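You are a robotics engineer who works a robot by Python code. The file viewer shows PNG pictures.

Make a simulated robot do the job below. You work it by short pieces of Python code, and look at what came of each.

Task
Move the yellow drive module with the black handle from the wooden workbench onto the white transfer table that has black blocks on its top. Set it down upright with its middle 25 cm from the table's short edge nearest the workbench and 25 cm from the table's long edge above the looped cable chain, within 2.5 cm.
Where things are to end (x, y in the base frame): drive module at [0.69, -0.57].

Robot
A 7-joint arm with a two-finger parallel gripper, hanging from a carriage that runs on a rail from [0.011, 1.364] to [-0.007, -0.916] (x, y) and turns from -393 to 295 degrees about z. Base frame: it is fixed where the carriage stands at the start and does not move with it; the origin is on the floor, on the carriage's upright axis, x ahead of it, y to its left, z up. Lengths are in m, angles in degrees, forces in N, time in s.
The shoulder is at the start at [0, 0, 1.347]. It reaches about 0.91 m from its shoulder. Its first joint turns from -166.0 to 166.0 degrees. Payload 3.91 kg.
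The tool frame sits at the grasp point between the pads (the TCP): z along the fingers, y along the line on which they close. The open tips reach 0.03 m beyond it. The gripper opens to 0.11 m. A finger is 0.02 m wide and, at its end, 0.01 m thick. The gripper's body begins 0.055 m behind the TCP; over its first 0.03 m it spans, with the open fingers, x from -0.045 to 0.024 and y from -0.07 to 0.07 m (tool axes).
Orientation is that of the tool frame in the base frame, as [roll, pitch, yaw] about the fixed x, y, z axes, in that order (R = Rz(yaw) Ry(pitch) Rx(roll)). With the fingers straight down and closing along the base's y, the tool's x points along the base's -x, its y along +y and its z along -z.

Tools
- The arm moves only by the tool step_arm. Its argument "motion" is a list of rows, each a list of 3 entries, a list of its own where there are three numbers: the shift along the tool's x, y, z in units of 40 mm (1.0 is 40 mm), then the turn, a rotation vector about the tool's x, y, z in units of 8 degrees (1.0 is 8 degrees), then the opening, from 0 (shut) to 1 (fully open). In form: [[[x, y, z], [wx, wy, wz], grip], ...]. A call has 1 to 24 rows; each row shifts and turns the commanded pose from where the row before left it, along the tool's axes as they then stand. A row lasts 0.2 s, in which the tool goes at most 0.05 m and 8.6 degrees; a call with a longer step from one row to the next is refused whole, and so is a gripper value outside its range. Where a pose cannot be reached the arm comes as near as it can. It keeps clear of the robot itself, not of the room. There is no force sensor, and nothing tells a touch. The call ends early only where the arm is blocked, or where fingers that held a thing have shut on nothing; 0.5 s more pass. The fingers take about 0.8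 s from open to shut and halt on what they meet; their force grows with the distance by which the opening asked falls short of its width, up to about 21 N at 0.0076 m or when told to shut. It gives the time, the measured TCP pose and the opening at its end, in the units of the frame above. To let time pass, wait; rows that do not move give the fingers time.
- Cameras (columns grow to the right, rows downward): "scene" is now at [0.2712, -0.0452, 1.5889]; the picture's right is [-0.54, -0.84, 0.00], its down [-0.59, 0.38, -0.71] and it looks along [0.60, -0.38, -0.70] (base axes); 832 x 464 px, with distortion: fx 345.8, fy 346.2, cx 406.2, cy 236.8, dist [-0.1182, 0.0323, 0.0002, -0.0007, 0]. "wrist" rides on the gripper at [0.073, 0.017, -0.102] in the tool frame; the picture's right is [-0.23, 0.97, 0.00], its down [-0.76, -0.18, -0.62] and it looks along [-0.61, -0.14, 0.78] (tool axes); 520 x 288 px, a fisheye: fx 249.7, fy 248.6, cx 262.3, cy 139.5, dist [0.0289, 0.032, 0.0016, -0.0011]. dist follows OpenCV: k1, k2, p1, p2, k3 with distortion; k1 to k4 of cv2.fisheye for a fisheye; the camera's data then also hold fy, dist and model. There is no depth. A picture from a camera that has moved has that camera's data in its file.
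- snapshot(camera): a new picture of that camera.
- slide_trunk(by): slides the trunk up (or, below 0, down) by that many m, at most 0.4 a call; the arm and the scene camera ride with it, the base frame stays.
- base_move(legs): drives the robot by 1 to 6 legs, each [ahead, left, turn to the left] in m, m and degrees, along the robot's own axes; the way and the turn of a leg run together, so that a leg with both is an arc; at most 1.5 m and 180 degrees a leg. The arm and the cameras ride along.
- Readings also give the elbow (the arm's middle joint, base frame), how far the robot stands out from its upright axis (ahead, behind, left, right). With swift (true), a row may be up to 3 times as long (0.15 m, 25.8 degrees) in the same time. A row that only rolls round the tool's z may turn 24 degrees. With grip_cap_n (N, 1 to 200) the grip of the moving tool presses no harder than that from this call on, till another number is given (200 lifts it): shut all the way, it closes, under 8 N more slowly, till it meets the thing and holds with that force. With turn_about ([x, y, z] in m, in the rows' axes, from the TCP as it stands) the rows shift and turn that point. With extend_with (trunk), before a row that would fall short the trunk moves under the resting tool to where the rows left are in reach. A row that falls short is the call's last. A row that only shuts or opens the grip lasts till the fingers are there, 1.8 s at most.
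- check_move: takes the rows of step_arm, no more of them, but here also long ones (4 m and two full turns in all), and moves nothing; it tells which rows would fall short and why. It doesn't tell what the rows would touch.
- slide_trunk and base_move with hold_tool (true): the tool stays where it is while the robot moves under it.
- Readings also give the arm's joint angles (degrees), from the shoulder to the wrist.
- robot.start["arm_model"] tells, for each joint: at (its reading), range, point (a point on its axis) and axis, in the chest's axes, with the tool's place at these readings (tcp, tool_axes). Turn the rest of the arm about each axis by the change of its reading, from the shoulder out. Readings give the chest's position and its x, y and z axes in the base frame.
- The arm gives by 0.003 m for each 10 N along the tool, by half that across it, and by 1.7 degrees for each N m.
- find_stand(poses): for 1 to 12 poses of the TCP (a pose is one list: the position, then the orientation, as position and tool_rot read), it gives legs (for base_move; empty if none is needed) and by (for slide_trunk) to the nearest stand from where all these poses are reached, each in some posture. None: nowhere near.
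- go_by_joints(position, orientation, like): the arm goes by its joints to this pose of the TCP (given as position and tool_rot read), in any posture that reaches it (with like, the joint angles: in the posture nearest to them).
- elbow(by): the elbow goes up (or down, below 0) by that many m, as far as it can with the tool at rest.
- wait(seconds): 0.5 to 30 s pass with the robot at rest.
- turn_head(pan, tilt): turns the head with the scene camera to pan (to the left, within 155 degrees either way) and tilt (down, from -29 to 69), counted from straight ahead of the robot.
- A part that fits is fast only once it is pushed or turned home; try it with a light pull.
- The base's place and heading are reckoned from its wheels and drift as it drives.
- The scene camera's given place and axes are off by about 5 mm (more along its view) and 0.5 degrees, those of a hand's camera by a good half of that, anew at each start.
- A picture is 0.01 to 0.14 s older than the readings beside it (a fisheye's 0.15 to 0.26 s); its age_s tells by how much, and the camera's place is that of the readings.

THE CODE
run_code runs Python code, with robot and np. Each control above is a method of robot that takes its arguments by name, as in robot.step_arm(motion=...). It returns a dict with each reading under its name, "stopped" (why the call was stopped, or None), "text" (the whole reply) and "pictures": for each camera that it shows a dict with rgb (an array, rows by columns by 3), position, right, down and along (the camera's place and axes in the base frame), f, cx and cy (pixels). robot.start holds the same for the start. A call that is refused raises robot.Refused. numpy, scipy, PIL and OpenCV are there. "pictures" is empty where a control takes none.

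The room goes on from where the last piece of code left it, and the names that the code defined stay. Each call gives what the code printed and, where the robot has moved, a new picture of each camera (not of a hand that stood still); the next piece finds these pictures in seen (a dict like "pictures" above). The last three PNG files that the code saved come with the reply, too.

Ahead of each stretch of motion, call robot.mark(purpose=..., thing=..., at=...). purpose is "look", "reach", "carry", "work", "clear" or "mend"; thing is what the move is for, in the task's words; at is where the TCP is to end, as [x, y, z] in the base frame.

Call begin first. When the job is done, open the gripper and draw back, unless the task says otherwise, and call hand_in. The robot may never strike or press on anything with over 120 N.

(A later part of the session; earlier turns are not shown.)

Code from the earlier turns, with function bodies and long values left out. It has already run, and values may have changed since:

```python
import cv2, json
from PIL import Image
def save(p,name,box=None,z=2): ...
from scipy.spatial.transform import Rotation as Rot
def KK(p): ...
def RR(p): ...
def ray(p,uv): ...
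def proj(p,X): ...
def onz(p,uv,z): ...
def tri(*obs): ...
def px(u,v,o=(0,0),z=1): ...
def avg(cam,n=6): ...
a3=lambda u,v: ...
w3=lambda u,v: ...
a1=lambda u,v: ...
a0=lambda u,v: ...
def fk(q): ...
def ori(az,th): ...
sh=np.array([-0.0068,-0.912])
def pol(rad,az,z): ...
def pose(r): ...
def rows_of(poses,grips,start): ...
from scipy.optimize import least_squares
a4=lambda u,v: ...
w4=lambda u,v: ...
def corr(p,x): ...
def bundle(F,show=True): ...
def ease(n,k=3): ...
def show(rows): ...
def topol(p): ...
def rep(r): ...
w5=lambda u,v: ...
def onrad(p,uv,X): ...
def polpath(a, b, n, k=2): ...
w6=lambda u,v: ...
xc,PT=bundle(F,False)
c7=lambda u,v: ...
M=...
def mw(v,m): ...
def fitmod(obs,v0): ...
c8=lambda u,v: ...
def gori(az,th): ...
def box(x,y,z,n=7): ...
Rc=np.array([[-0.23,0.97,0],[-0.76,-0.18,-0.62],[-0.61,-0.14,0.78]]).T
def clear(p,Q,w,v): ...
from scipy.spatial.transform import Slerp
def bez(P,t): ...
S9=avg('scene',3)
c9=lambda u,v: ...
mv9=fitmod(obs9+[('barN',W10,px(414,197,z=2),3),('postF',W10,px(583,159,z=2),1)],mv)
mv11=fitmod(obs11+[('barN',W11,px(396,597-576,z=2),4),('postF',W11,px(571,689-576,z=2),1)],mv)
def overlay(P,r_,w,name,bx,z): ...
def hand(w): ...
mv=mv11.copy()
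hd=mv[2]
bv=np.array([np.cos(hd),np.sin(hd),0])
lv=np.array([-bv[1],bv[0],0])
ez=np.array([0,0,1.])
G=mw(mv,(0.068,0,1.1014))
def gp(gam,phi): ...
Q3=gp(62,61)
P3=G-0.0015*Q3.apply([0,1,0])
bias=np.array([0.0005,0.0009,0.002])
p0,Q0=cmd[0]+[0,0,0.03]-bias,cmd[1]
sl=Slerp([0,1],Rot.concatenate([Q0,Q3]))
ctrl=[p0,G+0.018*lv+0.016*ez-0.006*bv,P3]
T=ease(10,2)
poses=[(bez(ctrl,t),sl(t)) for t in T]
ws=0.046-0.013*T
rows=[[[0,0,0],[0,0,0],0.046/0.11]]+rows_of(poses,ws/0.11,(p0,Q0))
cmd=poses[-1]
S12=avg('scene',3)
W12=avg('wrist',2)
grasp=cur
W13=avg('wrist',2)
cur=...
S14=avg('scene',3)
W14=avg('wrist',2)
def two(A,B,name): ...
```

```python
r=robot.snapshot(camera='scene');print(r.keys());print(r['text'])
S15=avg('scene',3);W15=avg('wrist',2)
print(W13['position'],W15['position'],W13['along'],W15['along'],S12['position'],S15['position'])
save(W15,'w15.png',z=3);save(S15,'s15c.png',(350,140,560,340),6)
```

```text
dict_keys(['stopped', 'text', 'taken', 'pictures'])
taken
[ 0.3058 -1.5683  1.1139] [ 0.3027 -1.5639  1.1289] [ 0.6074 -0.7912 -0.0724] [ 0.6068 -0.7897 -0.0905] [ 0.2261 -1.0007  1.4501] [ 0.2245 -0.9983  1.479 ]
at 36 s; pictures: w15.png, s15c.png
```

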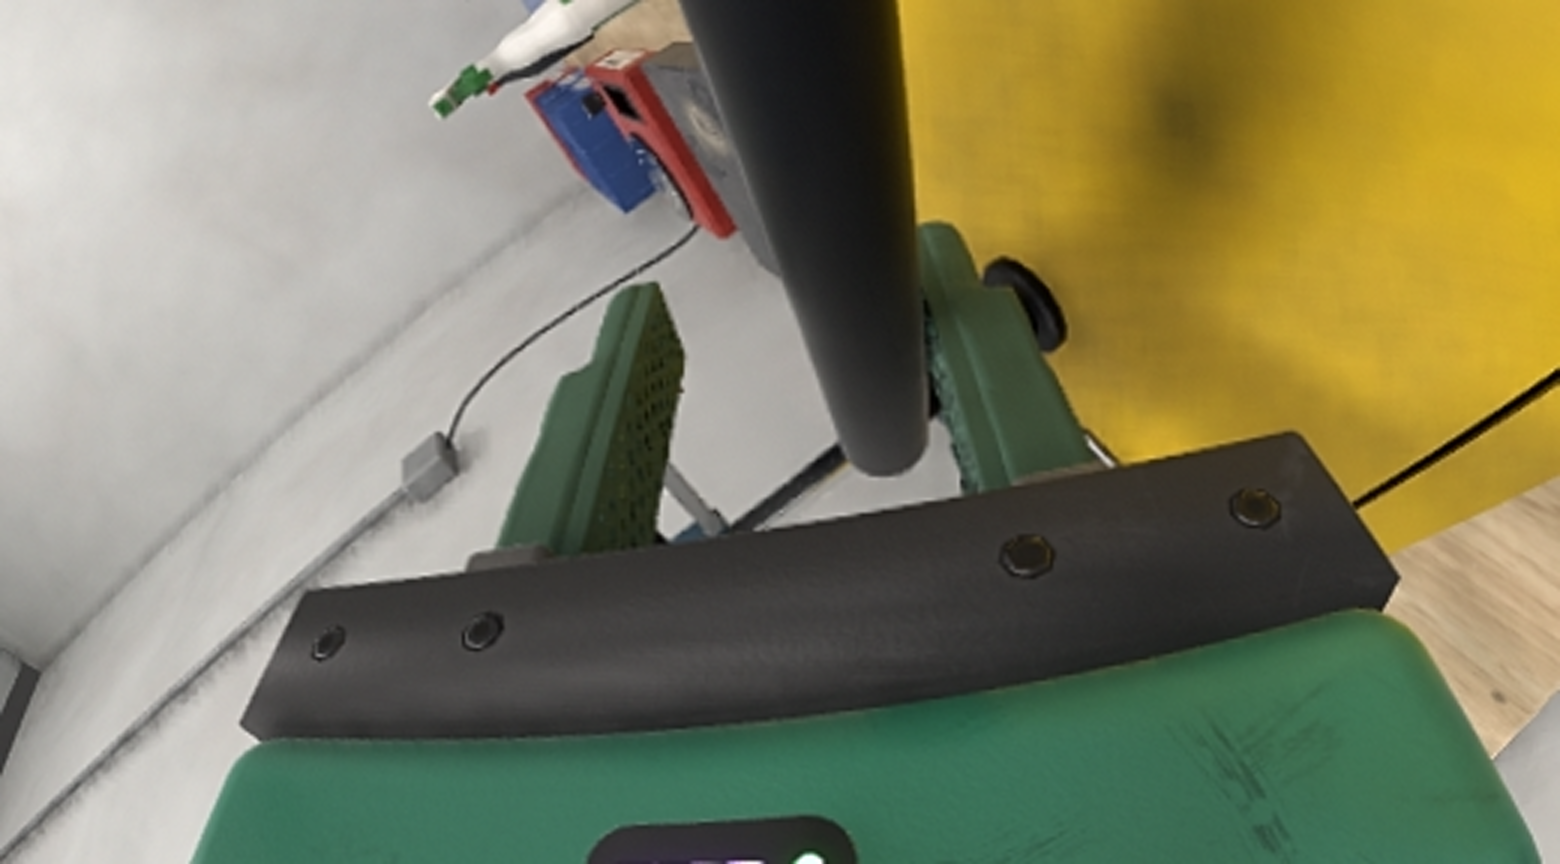

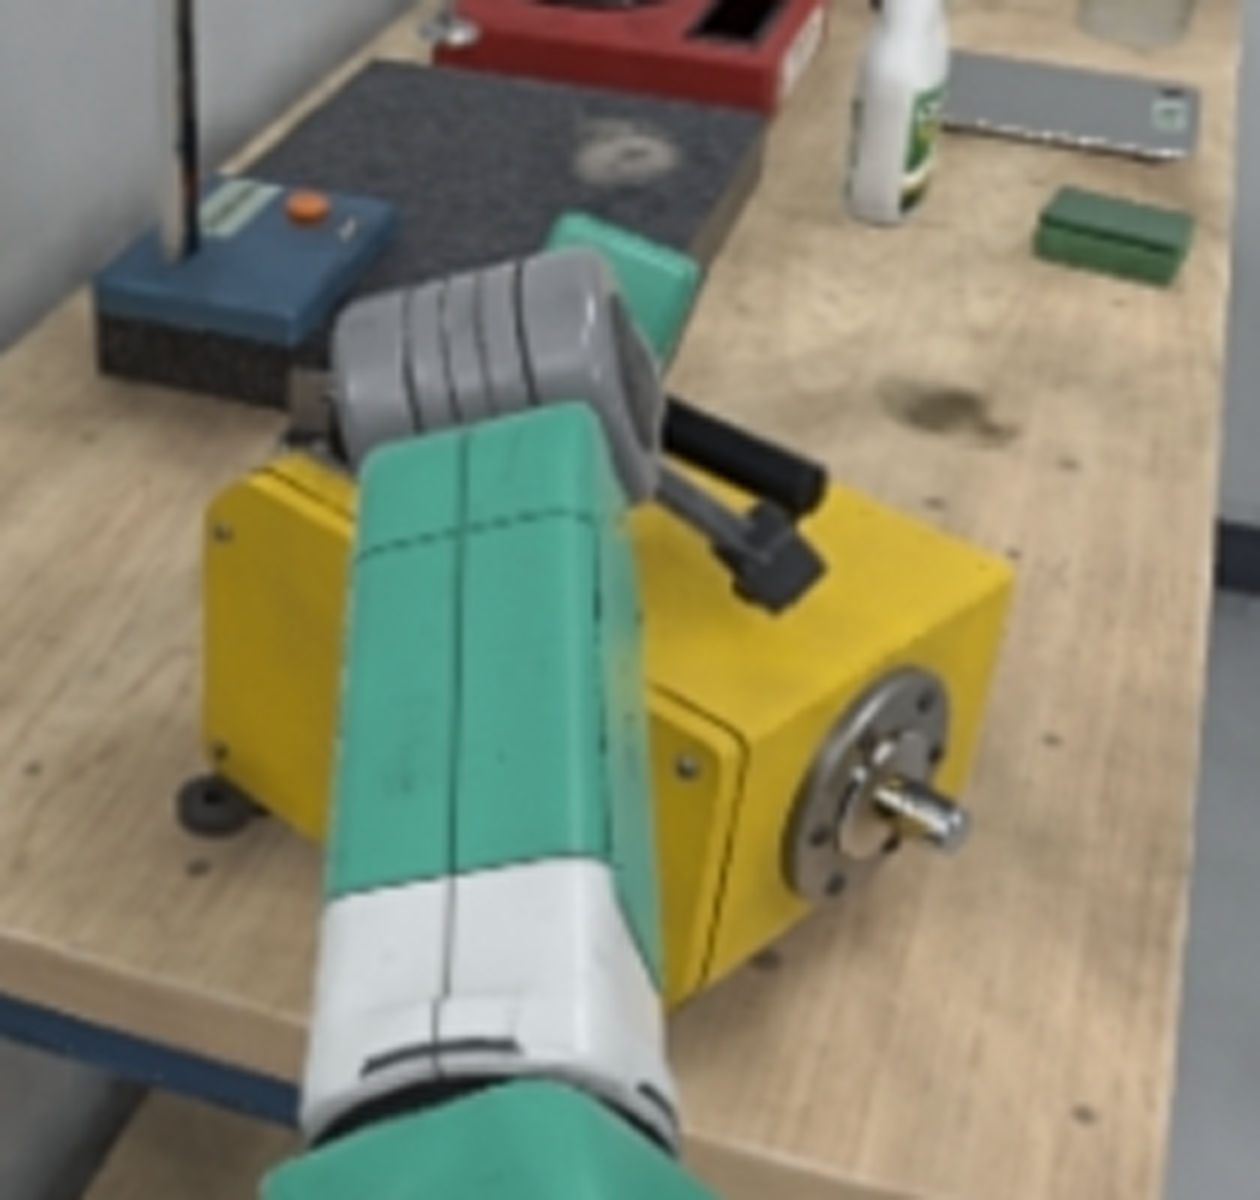

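```python
cur=robot.wait(seconds=0.5);rep(cur)
S16=avg('scene',2);W16=avg('wrist',2)
c15=lambda u,v:px(u,v,(350,140),6)
M.update({'b2':(-0.0613,0.0365,1.0),'b3':(-0.0613,-0.0365,1.0),'b6':(-0.0613,0.0182,0.968),'FR':(-0.049,-0.09,1.055)})
def mw6(v,m): return Rot.from_euler('xyz',[v[4],v[5],v[2]]).apply(np.array(m)-[0.068,0,1.1014])+[v[0],v[1],v[3]]
def fit6(obs,v0):
    so=least_squares(lambda v:np.concatenate([(proj(corr(p,xc),mw6(v,M[k]))[0]-uv)/sg for k,p,uv,sg in obs]),v0)
    print('G',so.x[[0,1,3]],'yaw,roll,pitch',np.degrees(so.x[[2,4,5]]).round(2),'res',so.fun.round(1))
    print('  feet z',{k:mw6(so.x,M[k])[2].round(4) for k in ('fl','fr','rl','rr')});return so.x
Sc=corr(S9,xc)
def onside(p,uv,v):
    d=ray(p,uv);l=np.array([-np.sin(v[2]),np.cos(v[2]),0]);X=p['position']+d*((mw(v,(0,.091,1))-p['position'])@l)/(d@l);return Rot.from_rotvec([0,0,-v[2]]).apply(X-[v[0],v[1],v[3]])
M['sl3']=tuple(onside(Sc,c9(184,541),mv9));M['sl6']=tuple(onside(Sc,c9(194,768),mv9));M['sl4']=tuple(onside(Sc,c9(565,1029),mv9));M['sl5']=tuple(onside(Sc,c9(379,905),mv9));print([M[k] for k in ('sl3','sl4','sl5','sl6')])
v0=[.378,-1.669,-.48,1.1,0,0]
v12=fit6([('rl',S12,c9(205,872),.7),('sl3',S12,c9(203,607),.7),('sl6',S12,c9(208,826),.7),('b2',S12,c9(792,912),.7),('b6',S12,c9(813,958),.7),('b5',S12,c9(903,776),.7),('b3',S12,c9(919,828),.7),('shaft',S12,c9(933,906),1),('FR',S12,c9(1003,640),1),('barN',S12,c9(786,562),1)],v0)
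v15=fit6([('rl',S15,c15(213,798),.7),('sl3',S15,c15(221,532),.7),('sl6',S15,c15(218,751),.7),('sl1',S15,c15(686,766),.7),('b2',S15,c15(820,836),.7),('b6',S15,c15(835,884),.7),('b5',S15,c15(926,701),.7),('b3',S15,c15(935,752),.7),('shaft',S15,c15(955,829),1),('FR',S15,c15(1014,568),1),('barN',S15,c15(815,488),1),('postF',W15,px(1026,304,z=3),1)],v0)
```

```text
clock: 36.9
position: [0.3779, -1.6674, 1.1216]
tool_rot: [-117.2, 12.9, 177.4]
gripper_width: 0.0207
joint angles: [41.5, 77.4, 51.6, 38.6, -70.9, -40.6, -54.4]
elbow: [0.2339, -1.1725, 1.1657]
trunk travel left (down, up): [-0.142, 0.438]
robot x, y, heading: [-0.0069, -0.912, -0.9]
stands out: [0.436, 0.102, 0.103, 0.786]
chest position: [-0.0078, -0.9103, 1.2204]
chest axes: [[0.9999, -0.0111, -0.0016], [0.0111, 0.9999, 0.0033], [0.0016, -0.0033, 1.0]]
head pan, tilt: [-68.1, 33.0] 
stopped None 
polar [  0.8477 -63.0118   1.1216] az -86.05 pitch 26.46 yroll -60.11
[(np.float64(0.19591224468689258), np.float64(0.09099999999999996), np.float64(1.0271817937097059)), (np.float64(-0.019081896324771447), np.float64(0.09099999999999989), np.float64(0.9239468811156214)), (np.float64(0.07906378910592055), np.float64(0.0910000000000001), np.float64(0.919410629572175)), (np.float64(0.194936234961319), np.float64(0.09099999999999986), np.float64(0.9209227883474399))]
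G [ 0.3788 -1.6759  1.0973] yaw,roll,pitch [-27.14   0.69  -0.01] res [-0.8  0.3  0.3 -0.2  0.6 -0.4  0.9 -0.3  0.5  0.6  0.3 -0.2 -0.   0.3
 -0.8  0.3 -0.6 -0.2 -1.2 -0.1]
  feet z {'fl': np.float64(0.9041), 'fr': np.float64(0.9016), 'rl': np.float64(0.9041), 'rr': np.float64(0.9016)}
G [ 0.3691 -1.672   1.1016] yaw,roll,pitch [-24.47   3.04   1.06] res [-1.3  4.2 -1.7  3.5 -0.7  3.7  0.4  0.5  0.2  0.8  0.2  1.3 -1.2  0.8
 -0.7  1.5 -1.   0.9 -1.5  0.3 -2.8  1.2 -8.7  0.5]
  feet z {'fl': np.float64(0.9144), 'fr': np.float64(0.9034), 'rl': np.float64(0.9109), 'rr': np.float64(0.8999)}
at 37 s; pictures: scene, wrist
```

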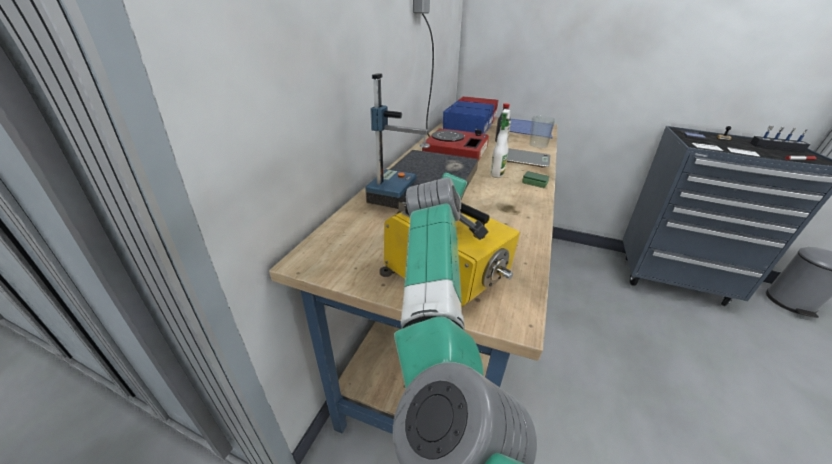

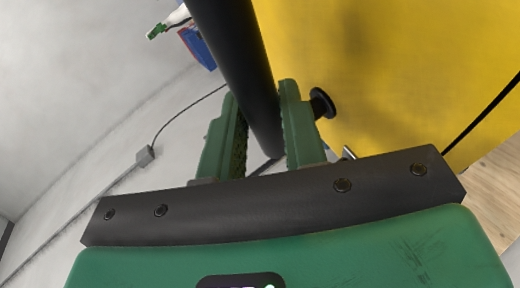

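```python
S16=avg('scene',3);W16=avg('wrist',3)
two(W13,W16,'w16b.png');save(W16,'w16.png',z=3);save(S16,'s16c.png',(350,140,560,340),6)
print(W16['position'])
```

```text
[ 0.3047 -1.5643  1.1357]
at 37 s; pictures: w16b.png, w16.png, s16c.png
```

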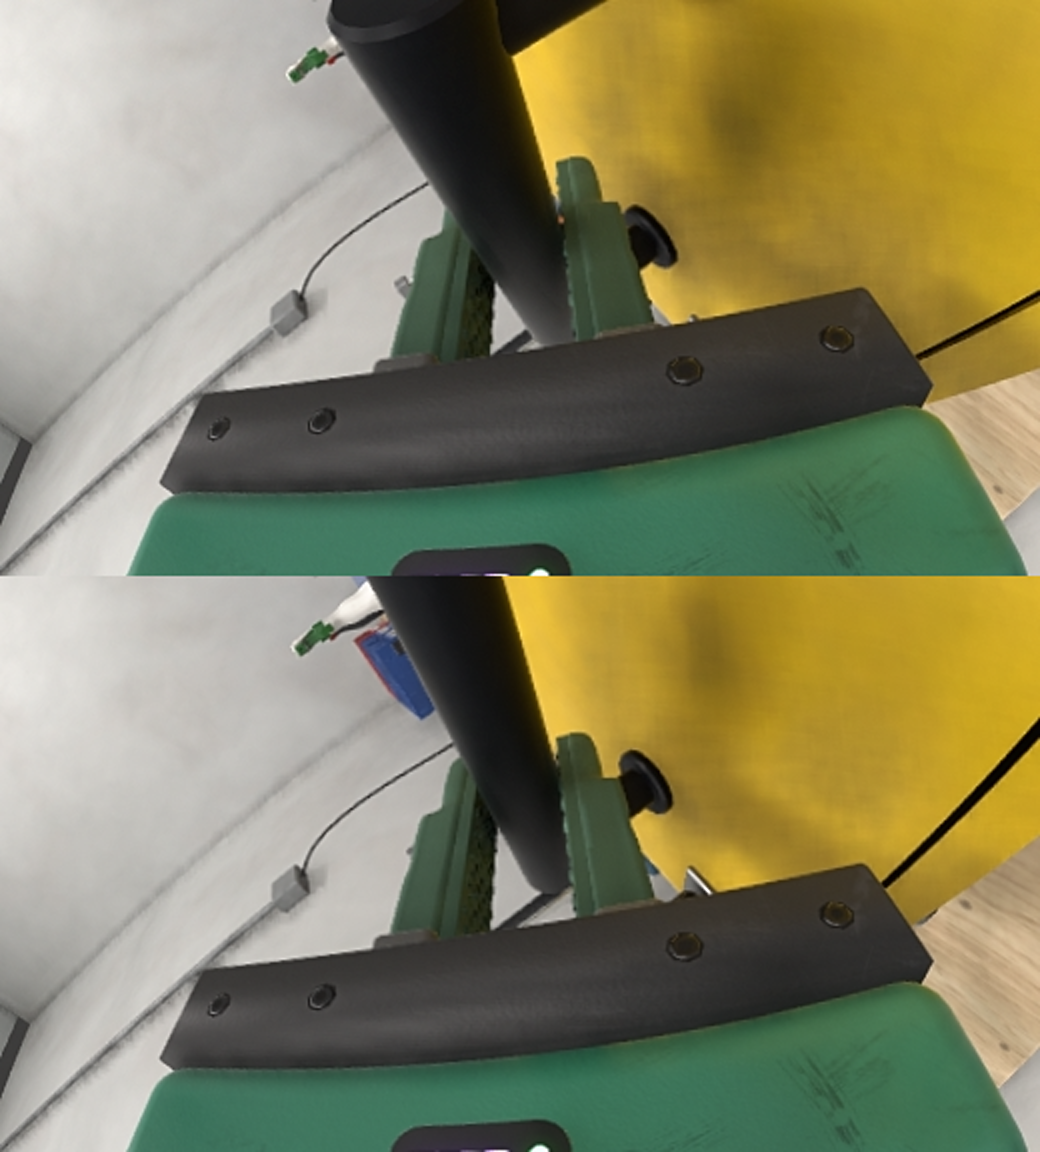

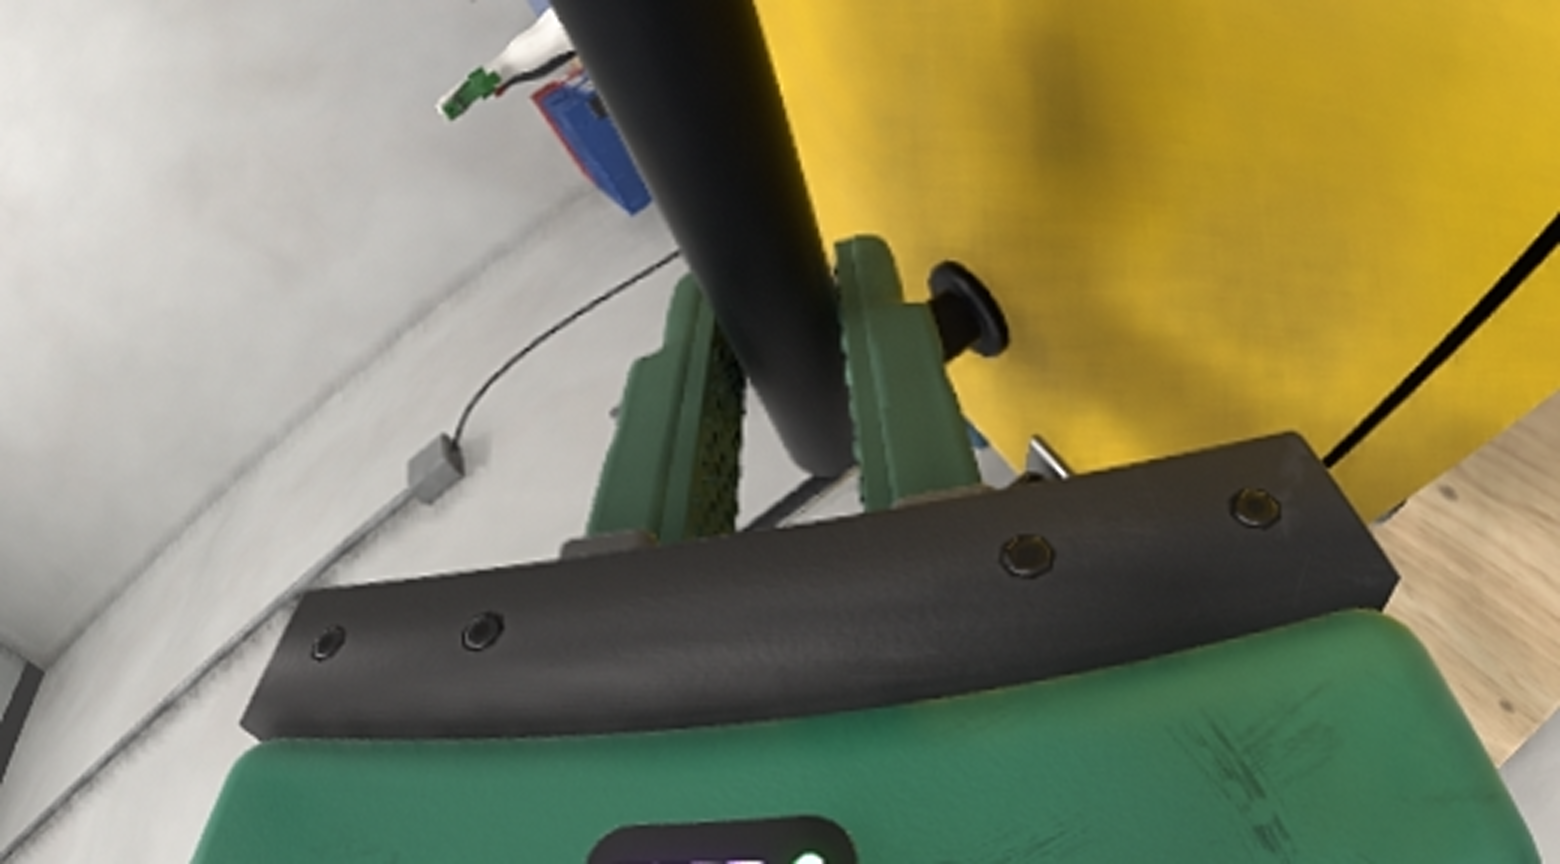

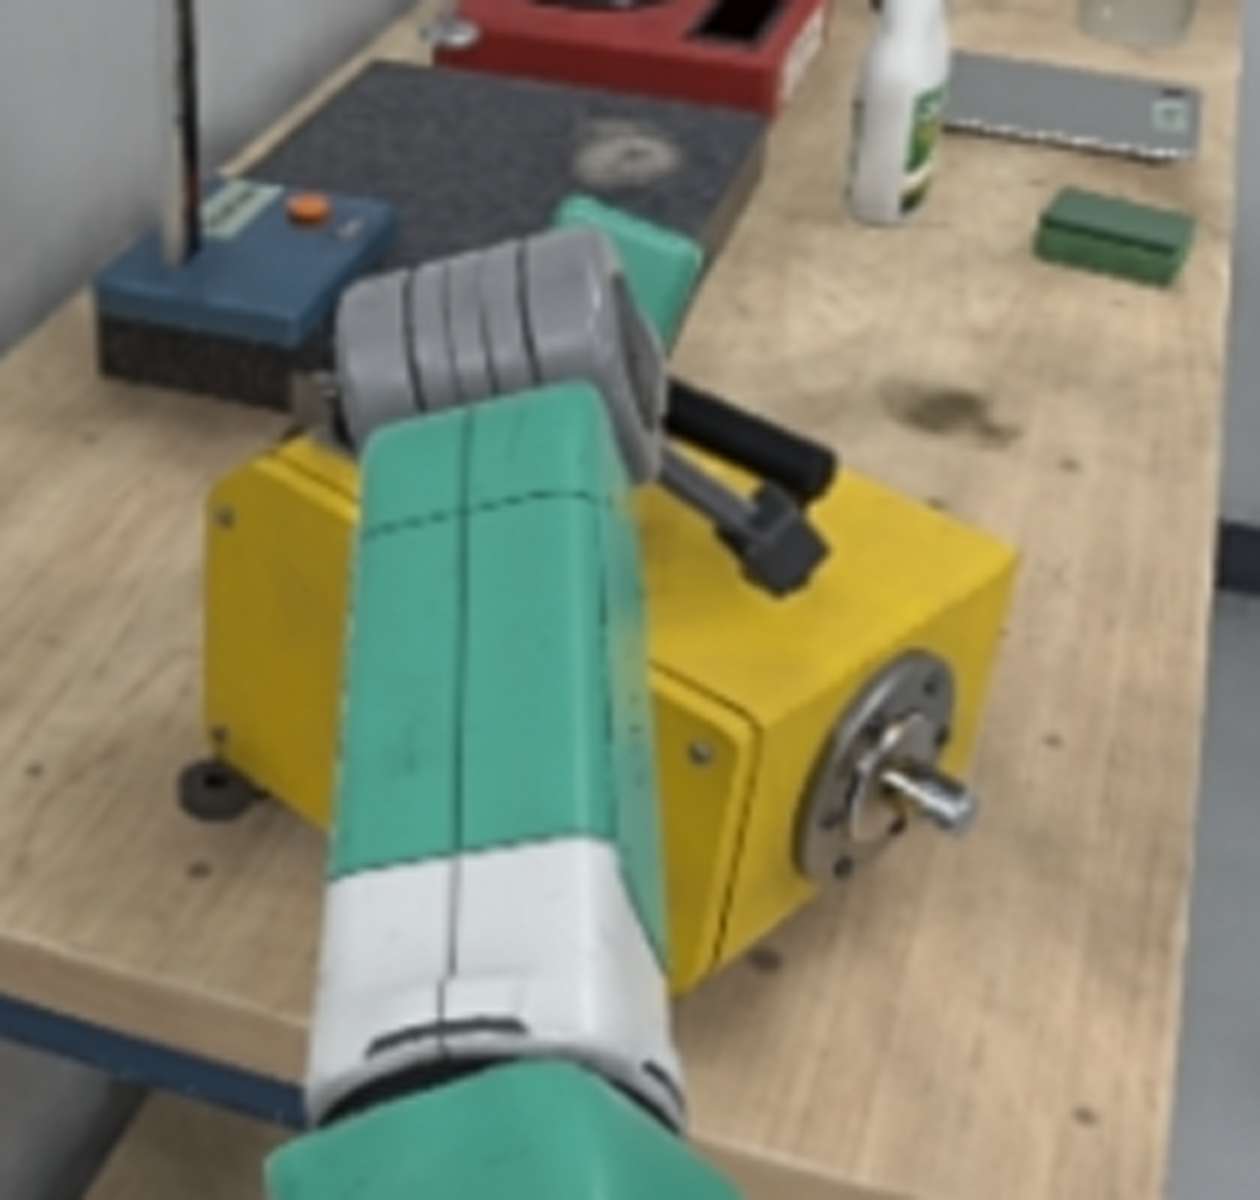

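```python
def intool(v,r_):
    p,Q=pose(r_);A=Q.inv().apply(mw6(v,(0,0,1.1014))-p);B=Q.inv().apply(mw6(v,(0.1,0,1.1014))-p);t=-A[0]/(B-A)[0]
    print('  bar crosses pads at f=%.4f'%(t*.1),'tool',A+t*(B-A),'dir',(B-A)*10)
o12=[('rl',S12,c9(205,872),.7),('sl3',S12,c9(203,607),.7),('sl6',S12,c9(208,826),.7),('b2',S12,c9(792,912),.7),('b6',S12,c9(813,958),.7),('b5',S12,c9(903,776),.7),('b3',S12,c9(919,828),.7),('shaft',S12,c9(933,906),1),('FR',S12,c9(1003,640),1),('barN',S12,c9(786,562),1)]
v12=fit6(o12+[('postF',W13,px(651,236,z=2),1)],v0);intool(v12,grasp)
o16=[('rl',S16,c15(214,782),.7),('sl3',S16,c15(224,515),.7),('sl6',S16,c15(218,735),.7),('sl1',S16,c15(700,751),.7),('b2',S16,c15(830,818),.7),('b6',S16,c15(843,866),.7),('b5',S16,c15(932,684),.7),('b3',S16,c15(941,735),.7),('shaft',S16,c15(962,812),1),('FR',S16,c15(1020,550),1),('barN',S16,c15(822,472),1)]
v16=fit6(o16+[('postF',W16,px(968,308,z=3),1)],v0);intool(v16,cur)
v16b=fit6(o16,v0);intool(v16b,cur)
# bar from its silhouette, in the tool frame
def barfit(Wp,r_,pts,z):
    p,Q=pose(r_);Wc=corr(Wp,xc);o=Q.inv().apply(Wc['position']-p);D=[Q.inv().apply(ray(Wc,px(*q,z=z))) for q in pts]
    def res(v):
        u=np.array([-np.sin(v[1]),0,np.cos(v[1])]);a=np.array([0,v[2],v[0]])
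        return [(abs((a-o)@np.cross(u,d))/np.linalg.norm(np.cross(u,d))-0.0105)*1000 for d in D]+[v[2]*300]
    so=least_squares(res,[0,1.08,0]);print('depth',so.x[0].round(4),'gamma',np.degrees(so.x[1]).round(1),so.fun.round(2))
barfit(W16,cur,[(552,0),(680,252),(785,445),(753,0),(836,275)],3)
barfit(W13,grasp,[(335,35),(428,182),(530,328),(515,58),(558,210)],2)
```

```text
G [ 0.3787 -1.6707  1.1005] yaw,roll,pitch [-27.39   0.02   0.  ] res [-0.9  0.3 -0.4 -0.2  0.5 -0.4  0.7  0.1  0.5  0.8  0.3 -0.3  0.3  0.2
 -0.7  0.5 -0.3 -0.7 -1.5 -0.2 -0.3 -0.3]
  feet z {'fl': np.float64(0.9061), 'fr': np.float64(0.906), 'rl': np.float64(0.9061), 'rr': np.float64(0.906)}
  bar crosses pads at f=0.0711 tool [0.     0.0019 0.0023] dir [-0.8838 -0.0027  0.4678]
G [ 0.3656 -1.6723  1.1144] yaw,roll,pitch [-24.36   2.12  -0.8 ] res [-0.5  0.1 -0.6 -0.2  0.5 -0.6  0.2 -0.3  0.3  0.2  0.4  0.2  0.4 -0.2
  0.4  0.2 -0.4  0.5 -0.3 -0.5 -1.3  0.2  0.1 -0.2]
  feet z {'fl': np.float64(0.9229), 'fr': np.float64(0.9152), 'rl': np.float64(0.9256), 'rr': np.float64(0.9179)}
  bar crosses pads at f=0.0827 tool [0.     0.0014 0.013 ] dir [-0.9083  0.0029  0.4182]
G [ 0.3657 -1.6742  1.1129] yaw,roll,pitch [-24.3    2.31  -0.79] res [-0.3  0.1 -0.3 -0.1  0.6 -0.5  0.4 -0.5  0.3  0.2  0.3  0.2  0.3 -0.1
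  0.2  0.3 -0.5  0.5 -0.4 -0.3 -1.3  0.3]
  feet z {'fl': np.float64(0.9219), 'fr': np.float64(0.9135), 'rl': np.float64(0.9245), 'rr': np.float64(0.9161)}
  bar crosses pads at f=0.0828 tool [0.     0.0019 0.0154] dir [-0.9087  0.0036  0.4174]
depth 0.0136 gamma 64.2 [-0.23  0.28 -0.06 -0.44  0.48  0.17]
depth 0.0012 gamma 61.7 [-0.24  0.36 -0.11  0.26 -0.17  0.26]
at 37 s; pictures: none, as the robot has not moved
```

```python
pc,Qc=pose(grasp);pc=pc+[0,0,0.03]
poses=[(pc+np.array([-0.001,0.004,-0.025])*t,Qc) for t in ease(5,2)]
robot.mark(purpose="mend",thing="yellow drive module: set it down to seat the handle deeper in the fingers",at=poses[-1][0].tolist())
rows=rows_of(poses,[0]*5,(pc,Qc))+[[[0,0,0],[0,0,0],0],[[0,0,0],[0,0,0],0.30]]
cur=robot.step_arm(motion=rows);cmd=poses[-1];rep(cur);print(cmd[0])
S17=avg('scene',3);W17=avg('wrist',2);save(W17,'w17.png',z=3);save(S17,'s17c.png',(350,140,560,340),6)
```

```text
clock: 38.9
position: [0.3779, -1.6659, 1.1087]
tool_rot: [-116.3, 13.2, 177.4]
gripper_width: 0.0326
joint angles: [40.0, 74.8, 51.8, 42.0, -69.4, -39.5, -55.0]
elbow: [0.2383, -1.1627, 1.1528]
joints allow a turn about the tool's z of: [230.0, -120.0]
trunk travel left (down, up): [-0.142, 0.438]
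robot x, y, heading: [-0.0069, -0.912, -0.9]
stands out: [0.437, 0.1, 0.1, 0.788]
chest position: [-0.0079, -0.9127, 1.2205]
chest axes: [[0.9999, -0.0112, 0.0], [0.0112, 0.9999, 0.0], [0.0, 0.0, 1.0]]
head pan, tilt: [-68.1, 33.0] 
stopped None 
polar [  0.8464 -62.9657   1.1087] az -86.16 pitch 25.55 yroll -60.79
[ 0.3799 -1.6668  1.1081]
at 39 s; pictures: scene, wrist, w17.png, s17c.png
```

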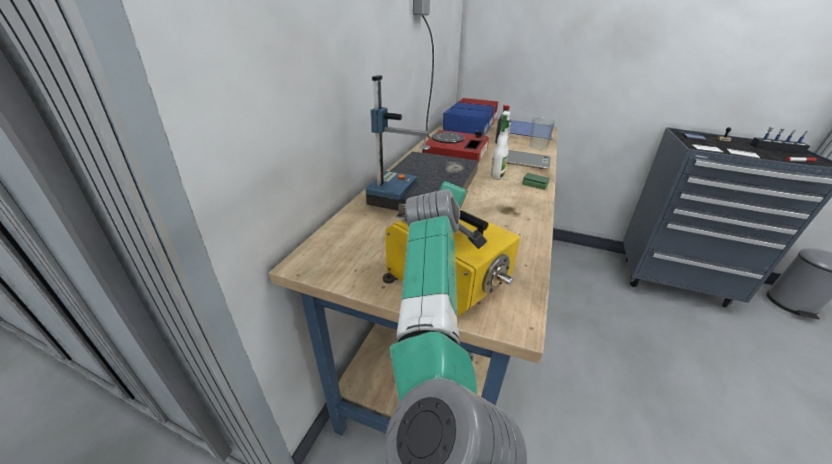

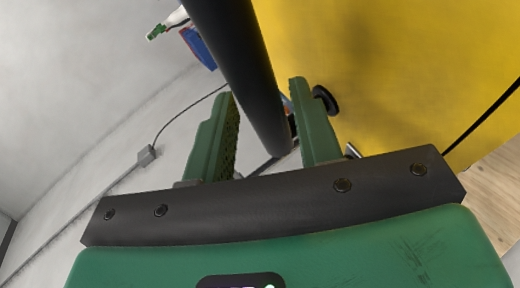

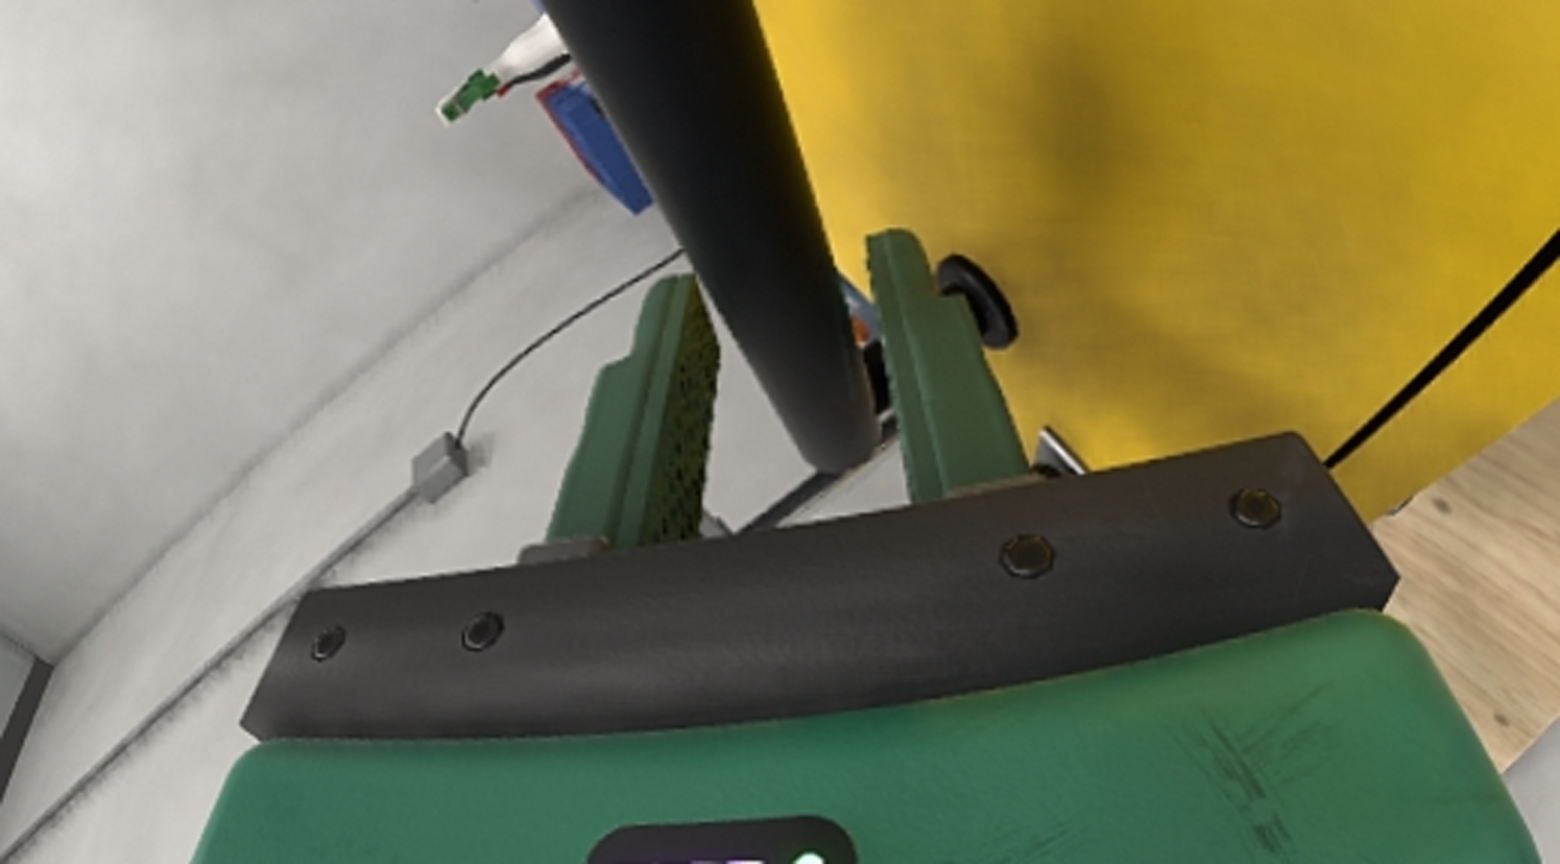

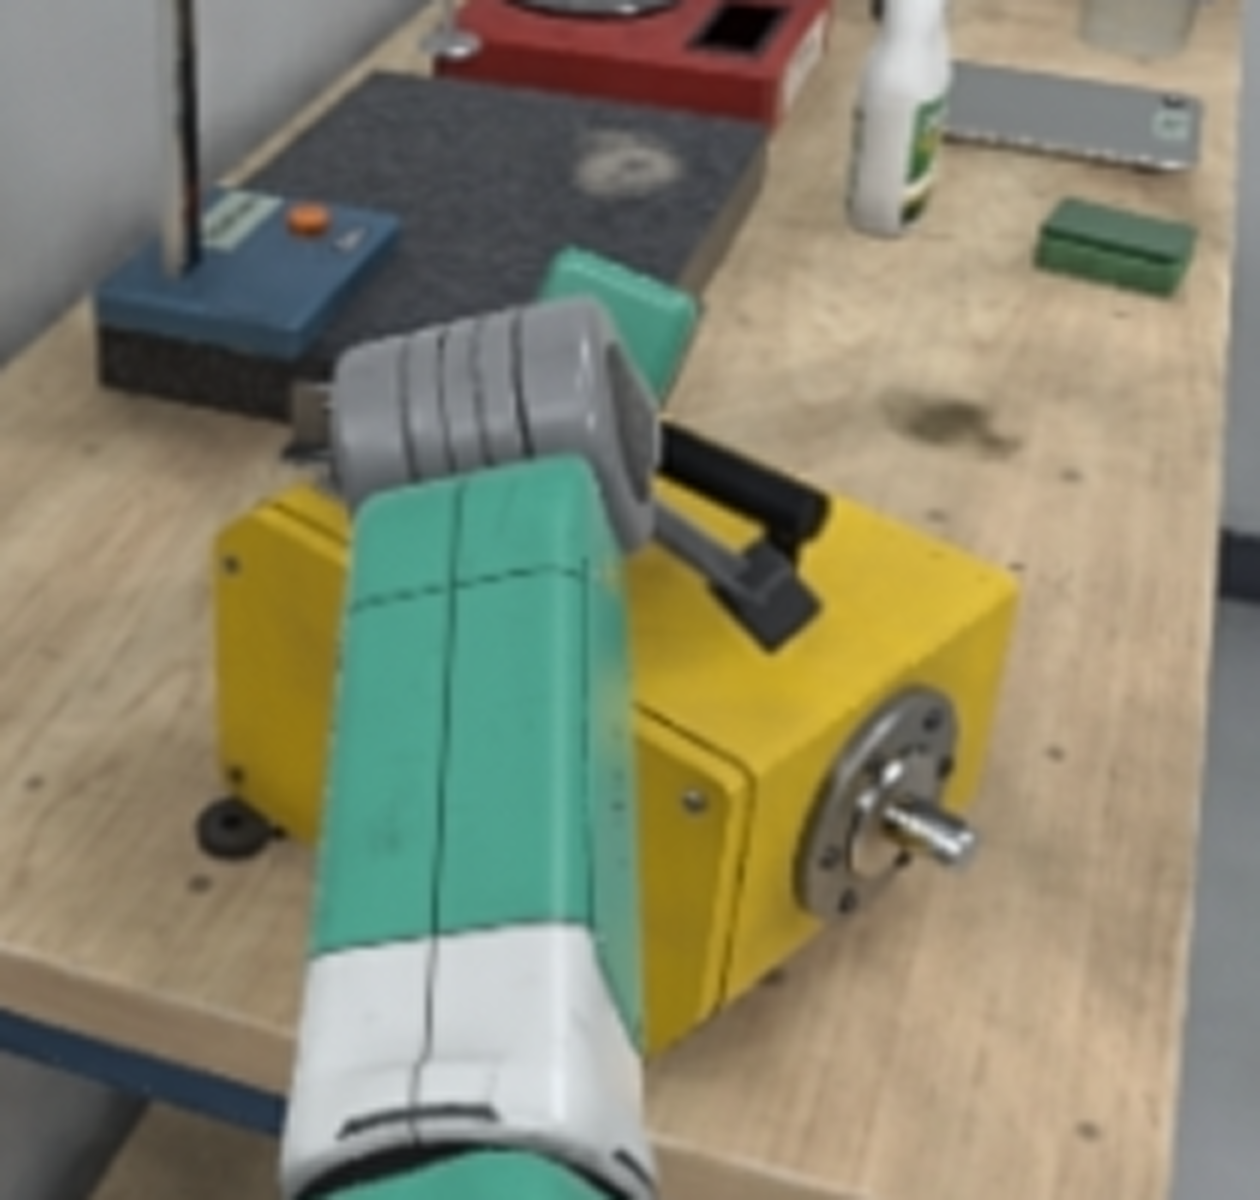

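```python
o17=[('rl',S17,c15(232,821),.7),('sl3',S17,c15(230,564),.7),('sl6',S17,c15(235,775),.7),('sl1',S17,c15(694,800),.7),('b2',S17,c15(830,858),.7),('b6',S17,c15(848,901),.7),('b5',S17,c15(932,720),.7),('b3',S17,c15(945,767),.7),('shaft',S17,c15(965,846),1),('FR',S17,c15(1021,582),1),('barN',S17,c15(816,515),1)]
v17=fit6(o17+[('postF',W17,px(977,300,z=3),1)],v0);intool(v17,cur)
X=mw6(v17,(0,0,1.1014));mv=np.array([X[0],X[1],v17[2],0])
hd=mv[2];bv=np.array([np.cos(hd),np.sin(hd),0]);lv=np.array([-bv[1],bv[0],0])
G=mw(mv,(0.078,0,1.1014));print(G,topol(G))
for gam,phi,d in [(64,64,.003),(66,66,.002),(68,66,.003),(68,68,.002),(70,68,.003)]:
    Q=gp(gam,phi);P=G+Q.apply([0,-0.0015,d]);wr=P-0.205*Q.apply([0,0,1])
    print(gam,phi,round(np.linalg.norm(wr-[*sh,1.22]),3),clear(P,Q,0.033,mv))
```

```text
G [ 0.3672 -1.672   1.1009] yaw,roll,pitch [-24.87  -0.33   0.14] res [-0.5  0.8 -0.6  0.2  0.3  0.   0.4 -0.1  0.5  0.2  0.3  0.4  0.  -0.
  0.1  0.4 -0.7  0.8 -0.6 -0.8 -1.7  0.3 -1.2 -0.1]
  feet z {'fl': np.float64(0.9061), 'fr': np.float64(0.9073), 'rl': np.float64(0.9057), 'rr': np.float64(0.9069)}
  bar crosses pads at f=0.0812 tool [0.    0.002 0.014] dir [-0.9004  0.0237  0.4344]
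[ 0.3763 -1.6762  1.1014] (np.float64(0.8548708325073775), np.float64(-63.37715961996788), np.float64(1.1014))
64 64 0.689 {'fL': (6, 4), 'fR': (45, 7), 'rail': (7, 26), 'cam': (33, 42)}
66 66 0.691 {'fL': (7, 4), 'fR': (47, 7), 'rail': (6, 28), 'cam': (33, 45)}
68 66 0.696 {'fL': (7, 4), 'fR': (46, 7), 'rail': (6, 29), 'cam': (34, 46)}
68 68 0.694 {'fL': (8, 4), 'fR': (48, 7), 'rail': (5, 29), 'cam': (32, 47)}
70 68 0.699 {'fL': (7, 4), 'fR': (48, 7), 'rail': (5, 30), 'cam': (33, 49)}
at 39 s; pictures: none, as the robot has not moved
```

```python
Q4=gp(66,65);P4=G+Q4.apply([0,-0.001,0.001])
p0,Q0=pose(cur);sl=Slerp([0,1],Rot.concatenate([Q0,Q4]))
poses=[(p0+(P4-p0)*t,sl(t)) for t in ease(4,1)]
robot.mark(purpose="mend",thing="drive module's black handle: seat it deep between the fingers",at=P4.tolist())
rows=rows_of(poses,[.3]*4,(p0,Q0))+[[[0,0,0],[0,0,0],.3],[[0,0,0],[0,0,0],0]]
cur=robot.step_arm(motion=rows);rep(cur);grasp=cur;print(P4)
W18=avg('wrist',2)
if 0.018<cur['gripper_width']<0.024 and np.linalg.norm(pose(cur)[0]-P4)<0.005:
    robot.mark(purpose="carry",thing="yellow drive module to the white transfer table",at=[0.69,-0.57,1.30])
    cur=robot.slide_trunk(by=0.03);rep(cur)
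    W19=avg('wrist',1)
    cur=robot.wait(seconds=1.0);rep(cur)
S20=avg('scene',3);W20=avg('wrist',2)
Image.fromarray(cv2.resize(np.vstack([W18['rgb'][:200],W19['rgb'][:200],W20['rgb'][:200]]),None,fx=2,fy=2,interpolation=cv2.INTER_CUBIC)).save('w20.png');save(S20,'s20c.png',(350,140,560,340),6)
```

```text
clock: 40.7
position: [0.3765, -1.6779, 1.1029]
tool_rot: [-112.9, 10.0, 177.3]
gripper_width: 0.0203
joint angles: [43.4, 74.7, 47.2, 35.0, -76.2, -36.9, -46.6]
elbow: [0.2252, -1.1751, 1.1498]
joints allow a turn about the tool's z of: [220.0, -130.0]
trunk travel left (down, up): [-0.142, 0.438]
robot x, y, heading: [-0.0069, -0.912, -0.9]
stands out: [0.442, 0.1, 0.1, 0.797]
chest position: [-0.0081, -0.9127, 1.2205]
chest axes: [[0.9999, -0.0113, -0.0002], [0.0113, 0.9999, -0.0001], [0.0002, 0.0001, 1.0]]
head pan, tilt: [-68.1, 33.0] 
stopped None 
polar [  0.8565 -63.414    1.1029] az -88.5 pitch 22.53 yroll -65.12
[ 0.3761 -1.6775  1.1019]
clock: 41.8
position: [0.3737, -1.6742, 1.1194]
tool_rot: [-113.0, 9.6, 177.4]
gripper_width: 0.0208
joint angles: [43.5, 74.0, 47.2, 34.8, -76.7, -36.2, -45.9]
elbow: [0.222, -1.1748, 1.1811]
trunk travel left (down, up): [-0.172, 0.408]
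robot x, y, heading: [-0.0069, -0.912, -0.9]
stands out: [0.44, 0.102, 0.103, 0.793]
chest position: [-0.0093, -0.9084, 1.2501]
chest axes: [[0.9999, -0.0111, -0.0018], [0.0111, 0.9999, 0.0033], [0.0017, -0.0033, 1.0]]
head pan, tilt: [-68.1, 33.0] 
stopped None 
polar [  0.8519 -63.471    1.1194] az -88.55 pitch 22.66 yroll -65.18
clock: 42.8
position: [0.3733, -1.6749, 1.1203]
tool_rot: [-112.9, 9.7, 177.4]
gripper_width: 0.0208
joint angles: [43.6, 74.1, 47.2, 34.8, -76.7, -36.2, -45.8]
elbow: [0.2186, -1.1783, 1.1766]
trunk travel left (down, up): [-0.172, 0.408]
robot x, y, heading: [-0.0069, -0.912, -0.9]
stands out: [0.44, 0.102, 0.103, 0.793]
chest position: [-0.0092, -0.9087, 1.2503]
chest axes: [[0.9999, -0.0111, -0.0016], [0.0111, 0.9999, 0.0031], [0.0016, -0.0031, 1.0]]
head pan, tilt: [-68.1, 33.0] 
stopped None 
polar [  0.8523 -63.5161   1.1203] az -88.53 pitch 22.55 yroll -65.23
at 43 s; pictures: scene, wrist, w20.png, s20c.png
```

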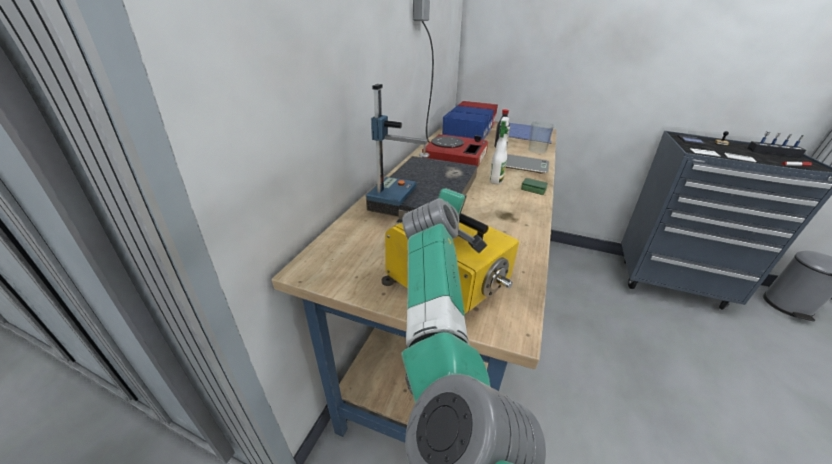

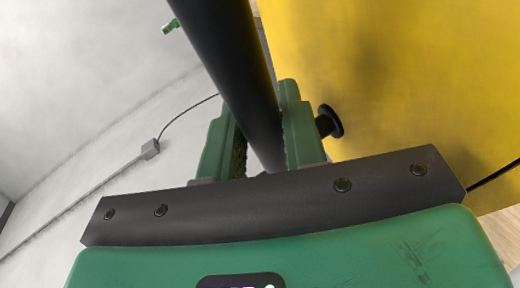

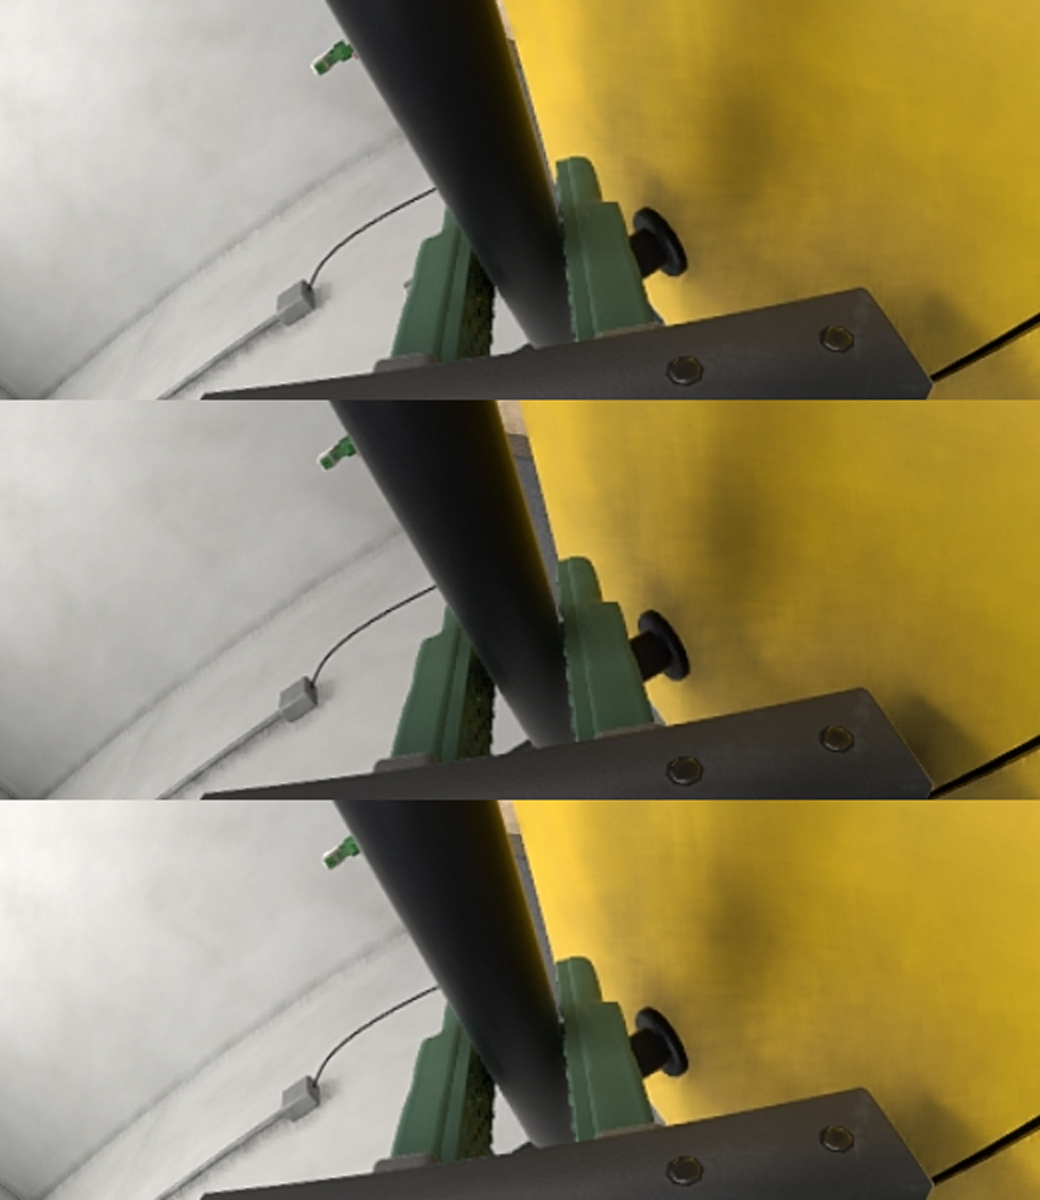

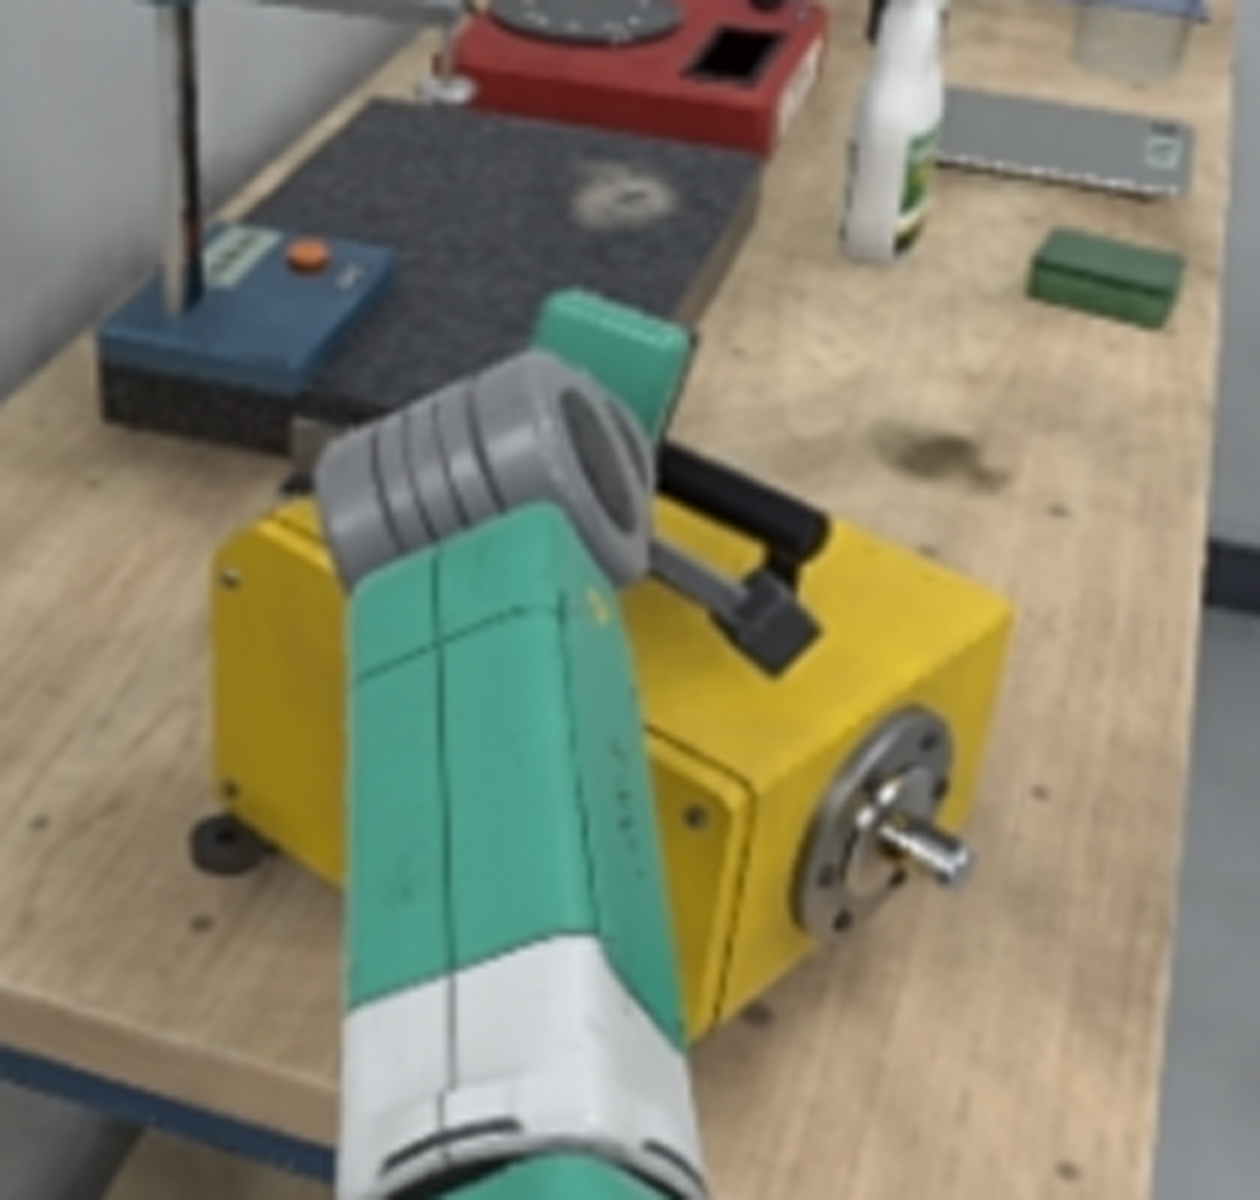

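```python
o20=[('rl',S20,c15(227,836),.7),('sl3',S20,c15(229,577),.7),('sl6',S20,c15(230,790),.7),('sl1',S20,c15(695,816),.7),('b2',S20,c15(827,874),.7),('b6',S20,c15(842,920),.7),('b5',S20,c15(929,740),.7),('b3',S20,c15(939,786),.7),('shaft',S20,c15(960,868),1),('FR',S20,c15(1015,607),1),('barN',S20,c15(816,537),1)]
v20=fit6(o20+[('postF',W20,px(662,242,z=2),1)],v0);intool(v20,cur);r20=cur
cur=robot.slide_trunk(by=0.26);rep(cur)
if cur['gripper_width']<0.024:
    cur=robot.turn_head(pan=18,tilt=47)
S21=avg('scene',3);W21=avg('wrist',2);two(W20,W21,'w21.png');save(S21,'s21.png')
```

```text
G [ 0.3644 -1.6703  1.1191] yaw,roll,pitch [-24.61   1.16   0.01] res [-0.6  0.3 -0.2  0.1  0.4 -0.5  0.4 -0.3  0.4  0.6  0.5  0.2 -0.  -0.
  0.3  0.7 -0.7  0.3 -0.3 -1.1 -1.5 -0.1 -0.3 -0.2]
  feet z {'fl': np.float64(0.9269), 'fr': np.float64(0.9227), 'rl': np.float64(0.9268), 'rr': np.float64(0.9226)}
  bar crosses pads at f=0.0781 tool [0.     0.0013 0.0001] dir [-0.9138 -0.0017  0.4062]
clock: 46.4
position: [0.3752, -1.6748, 1.3799]
tool_rot: [-112.9, 9.6, 177.4]
gripper_width: 0.0208
joint angles: [43.5, 74.3, 47.8, 34.6, -77.4, -36.0, -45.7]
elbow: [0.2267, -1.1764, 1.4366]
trunk travel left (down, up): [-0.432, 0.148]
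robot x, y, heading: [-0.0069, -0.912, -0.9]
stands out: [0.441, 0.101, 0.102, 0.794]
chest position: [-0.0074, -0.9105, 1.5083]
chest axes: [[0.9999, -0.0111, -0.0015], [0.0111, 0.9999, 0.003], [0.0015, -0.003, 1.0]]
head pan, tilt: [-68.1, 33.0] 
stopped None 
polar [  0.8531 -63.3989   1.3799] az -88.57 pitch 22.56 yroll -65.27
at 48 s; pictures: scene, wrist, w21.png, s21.png
```

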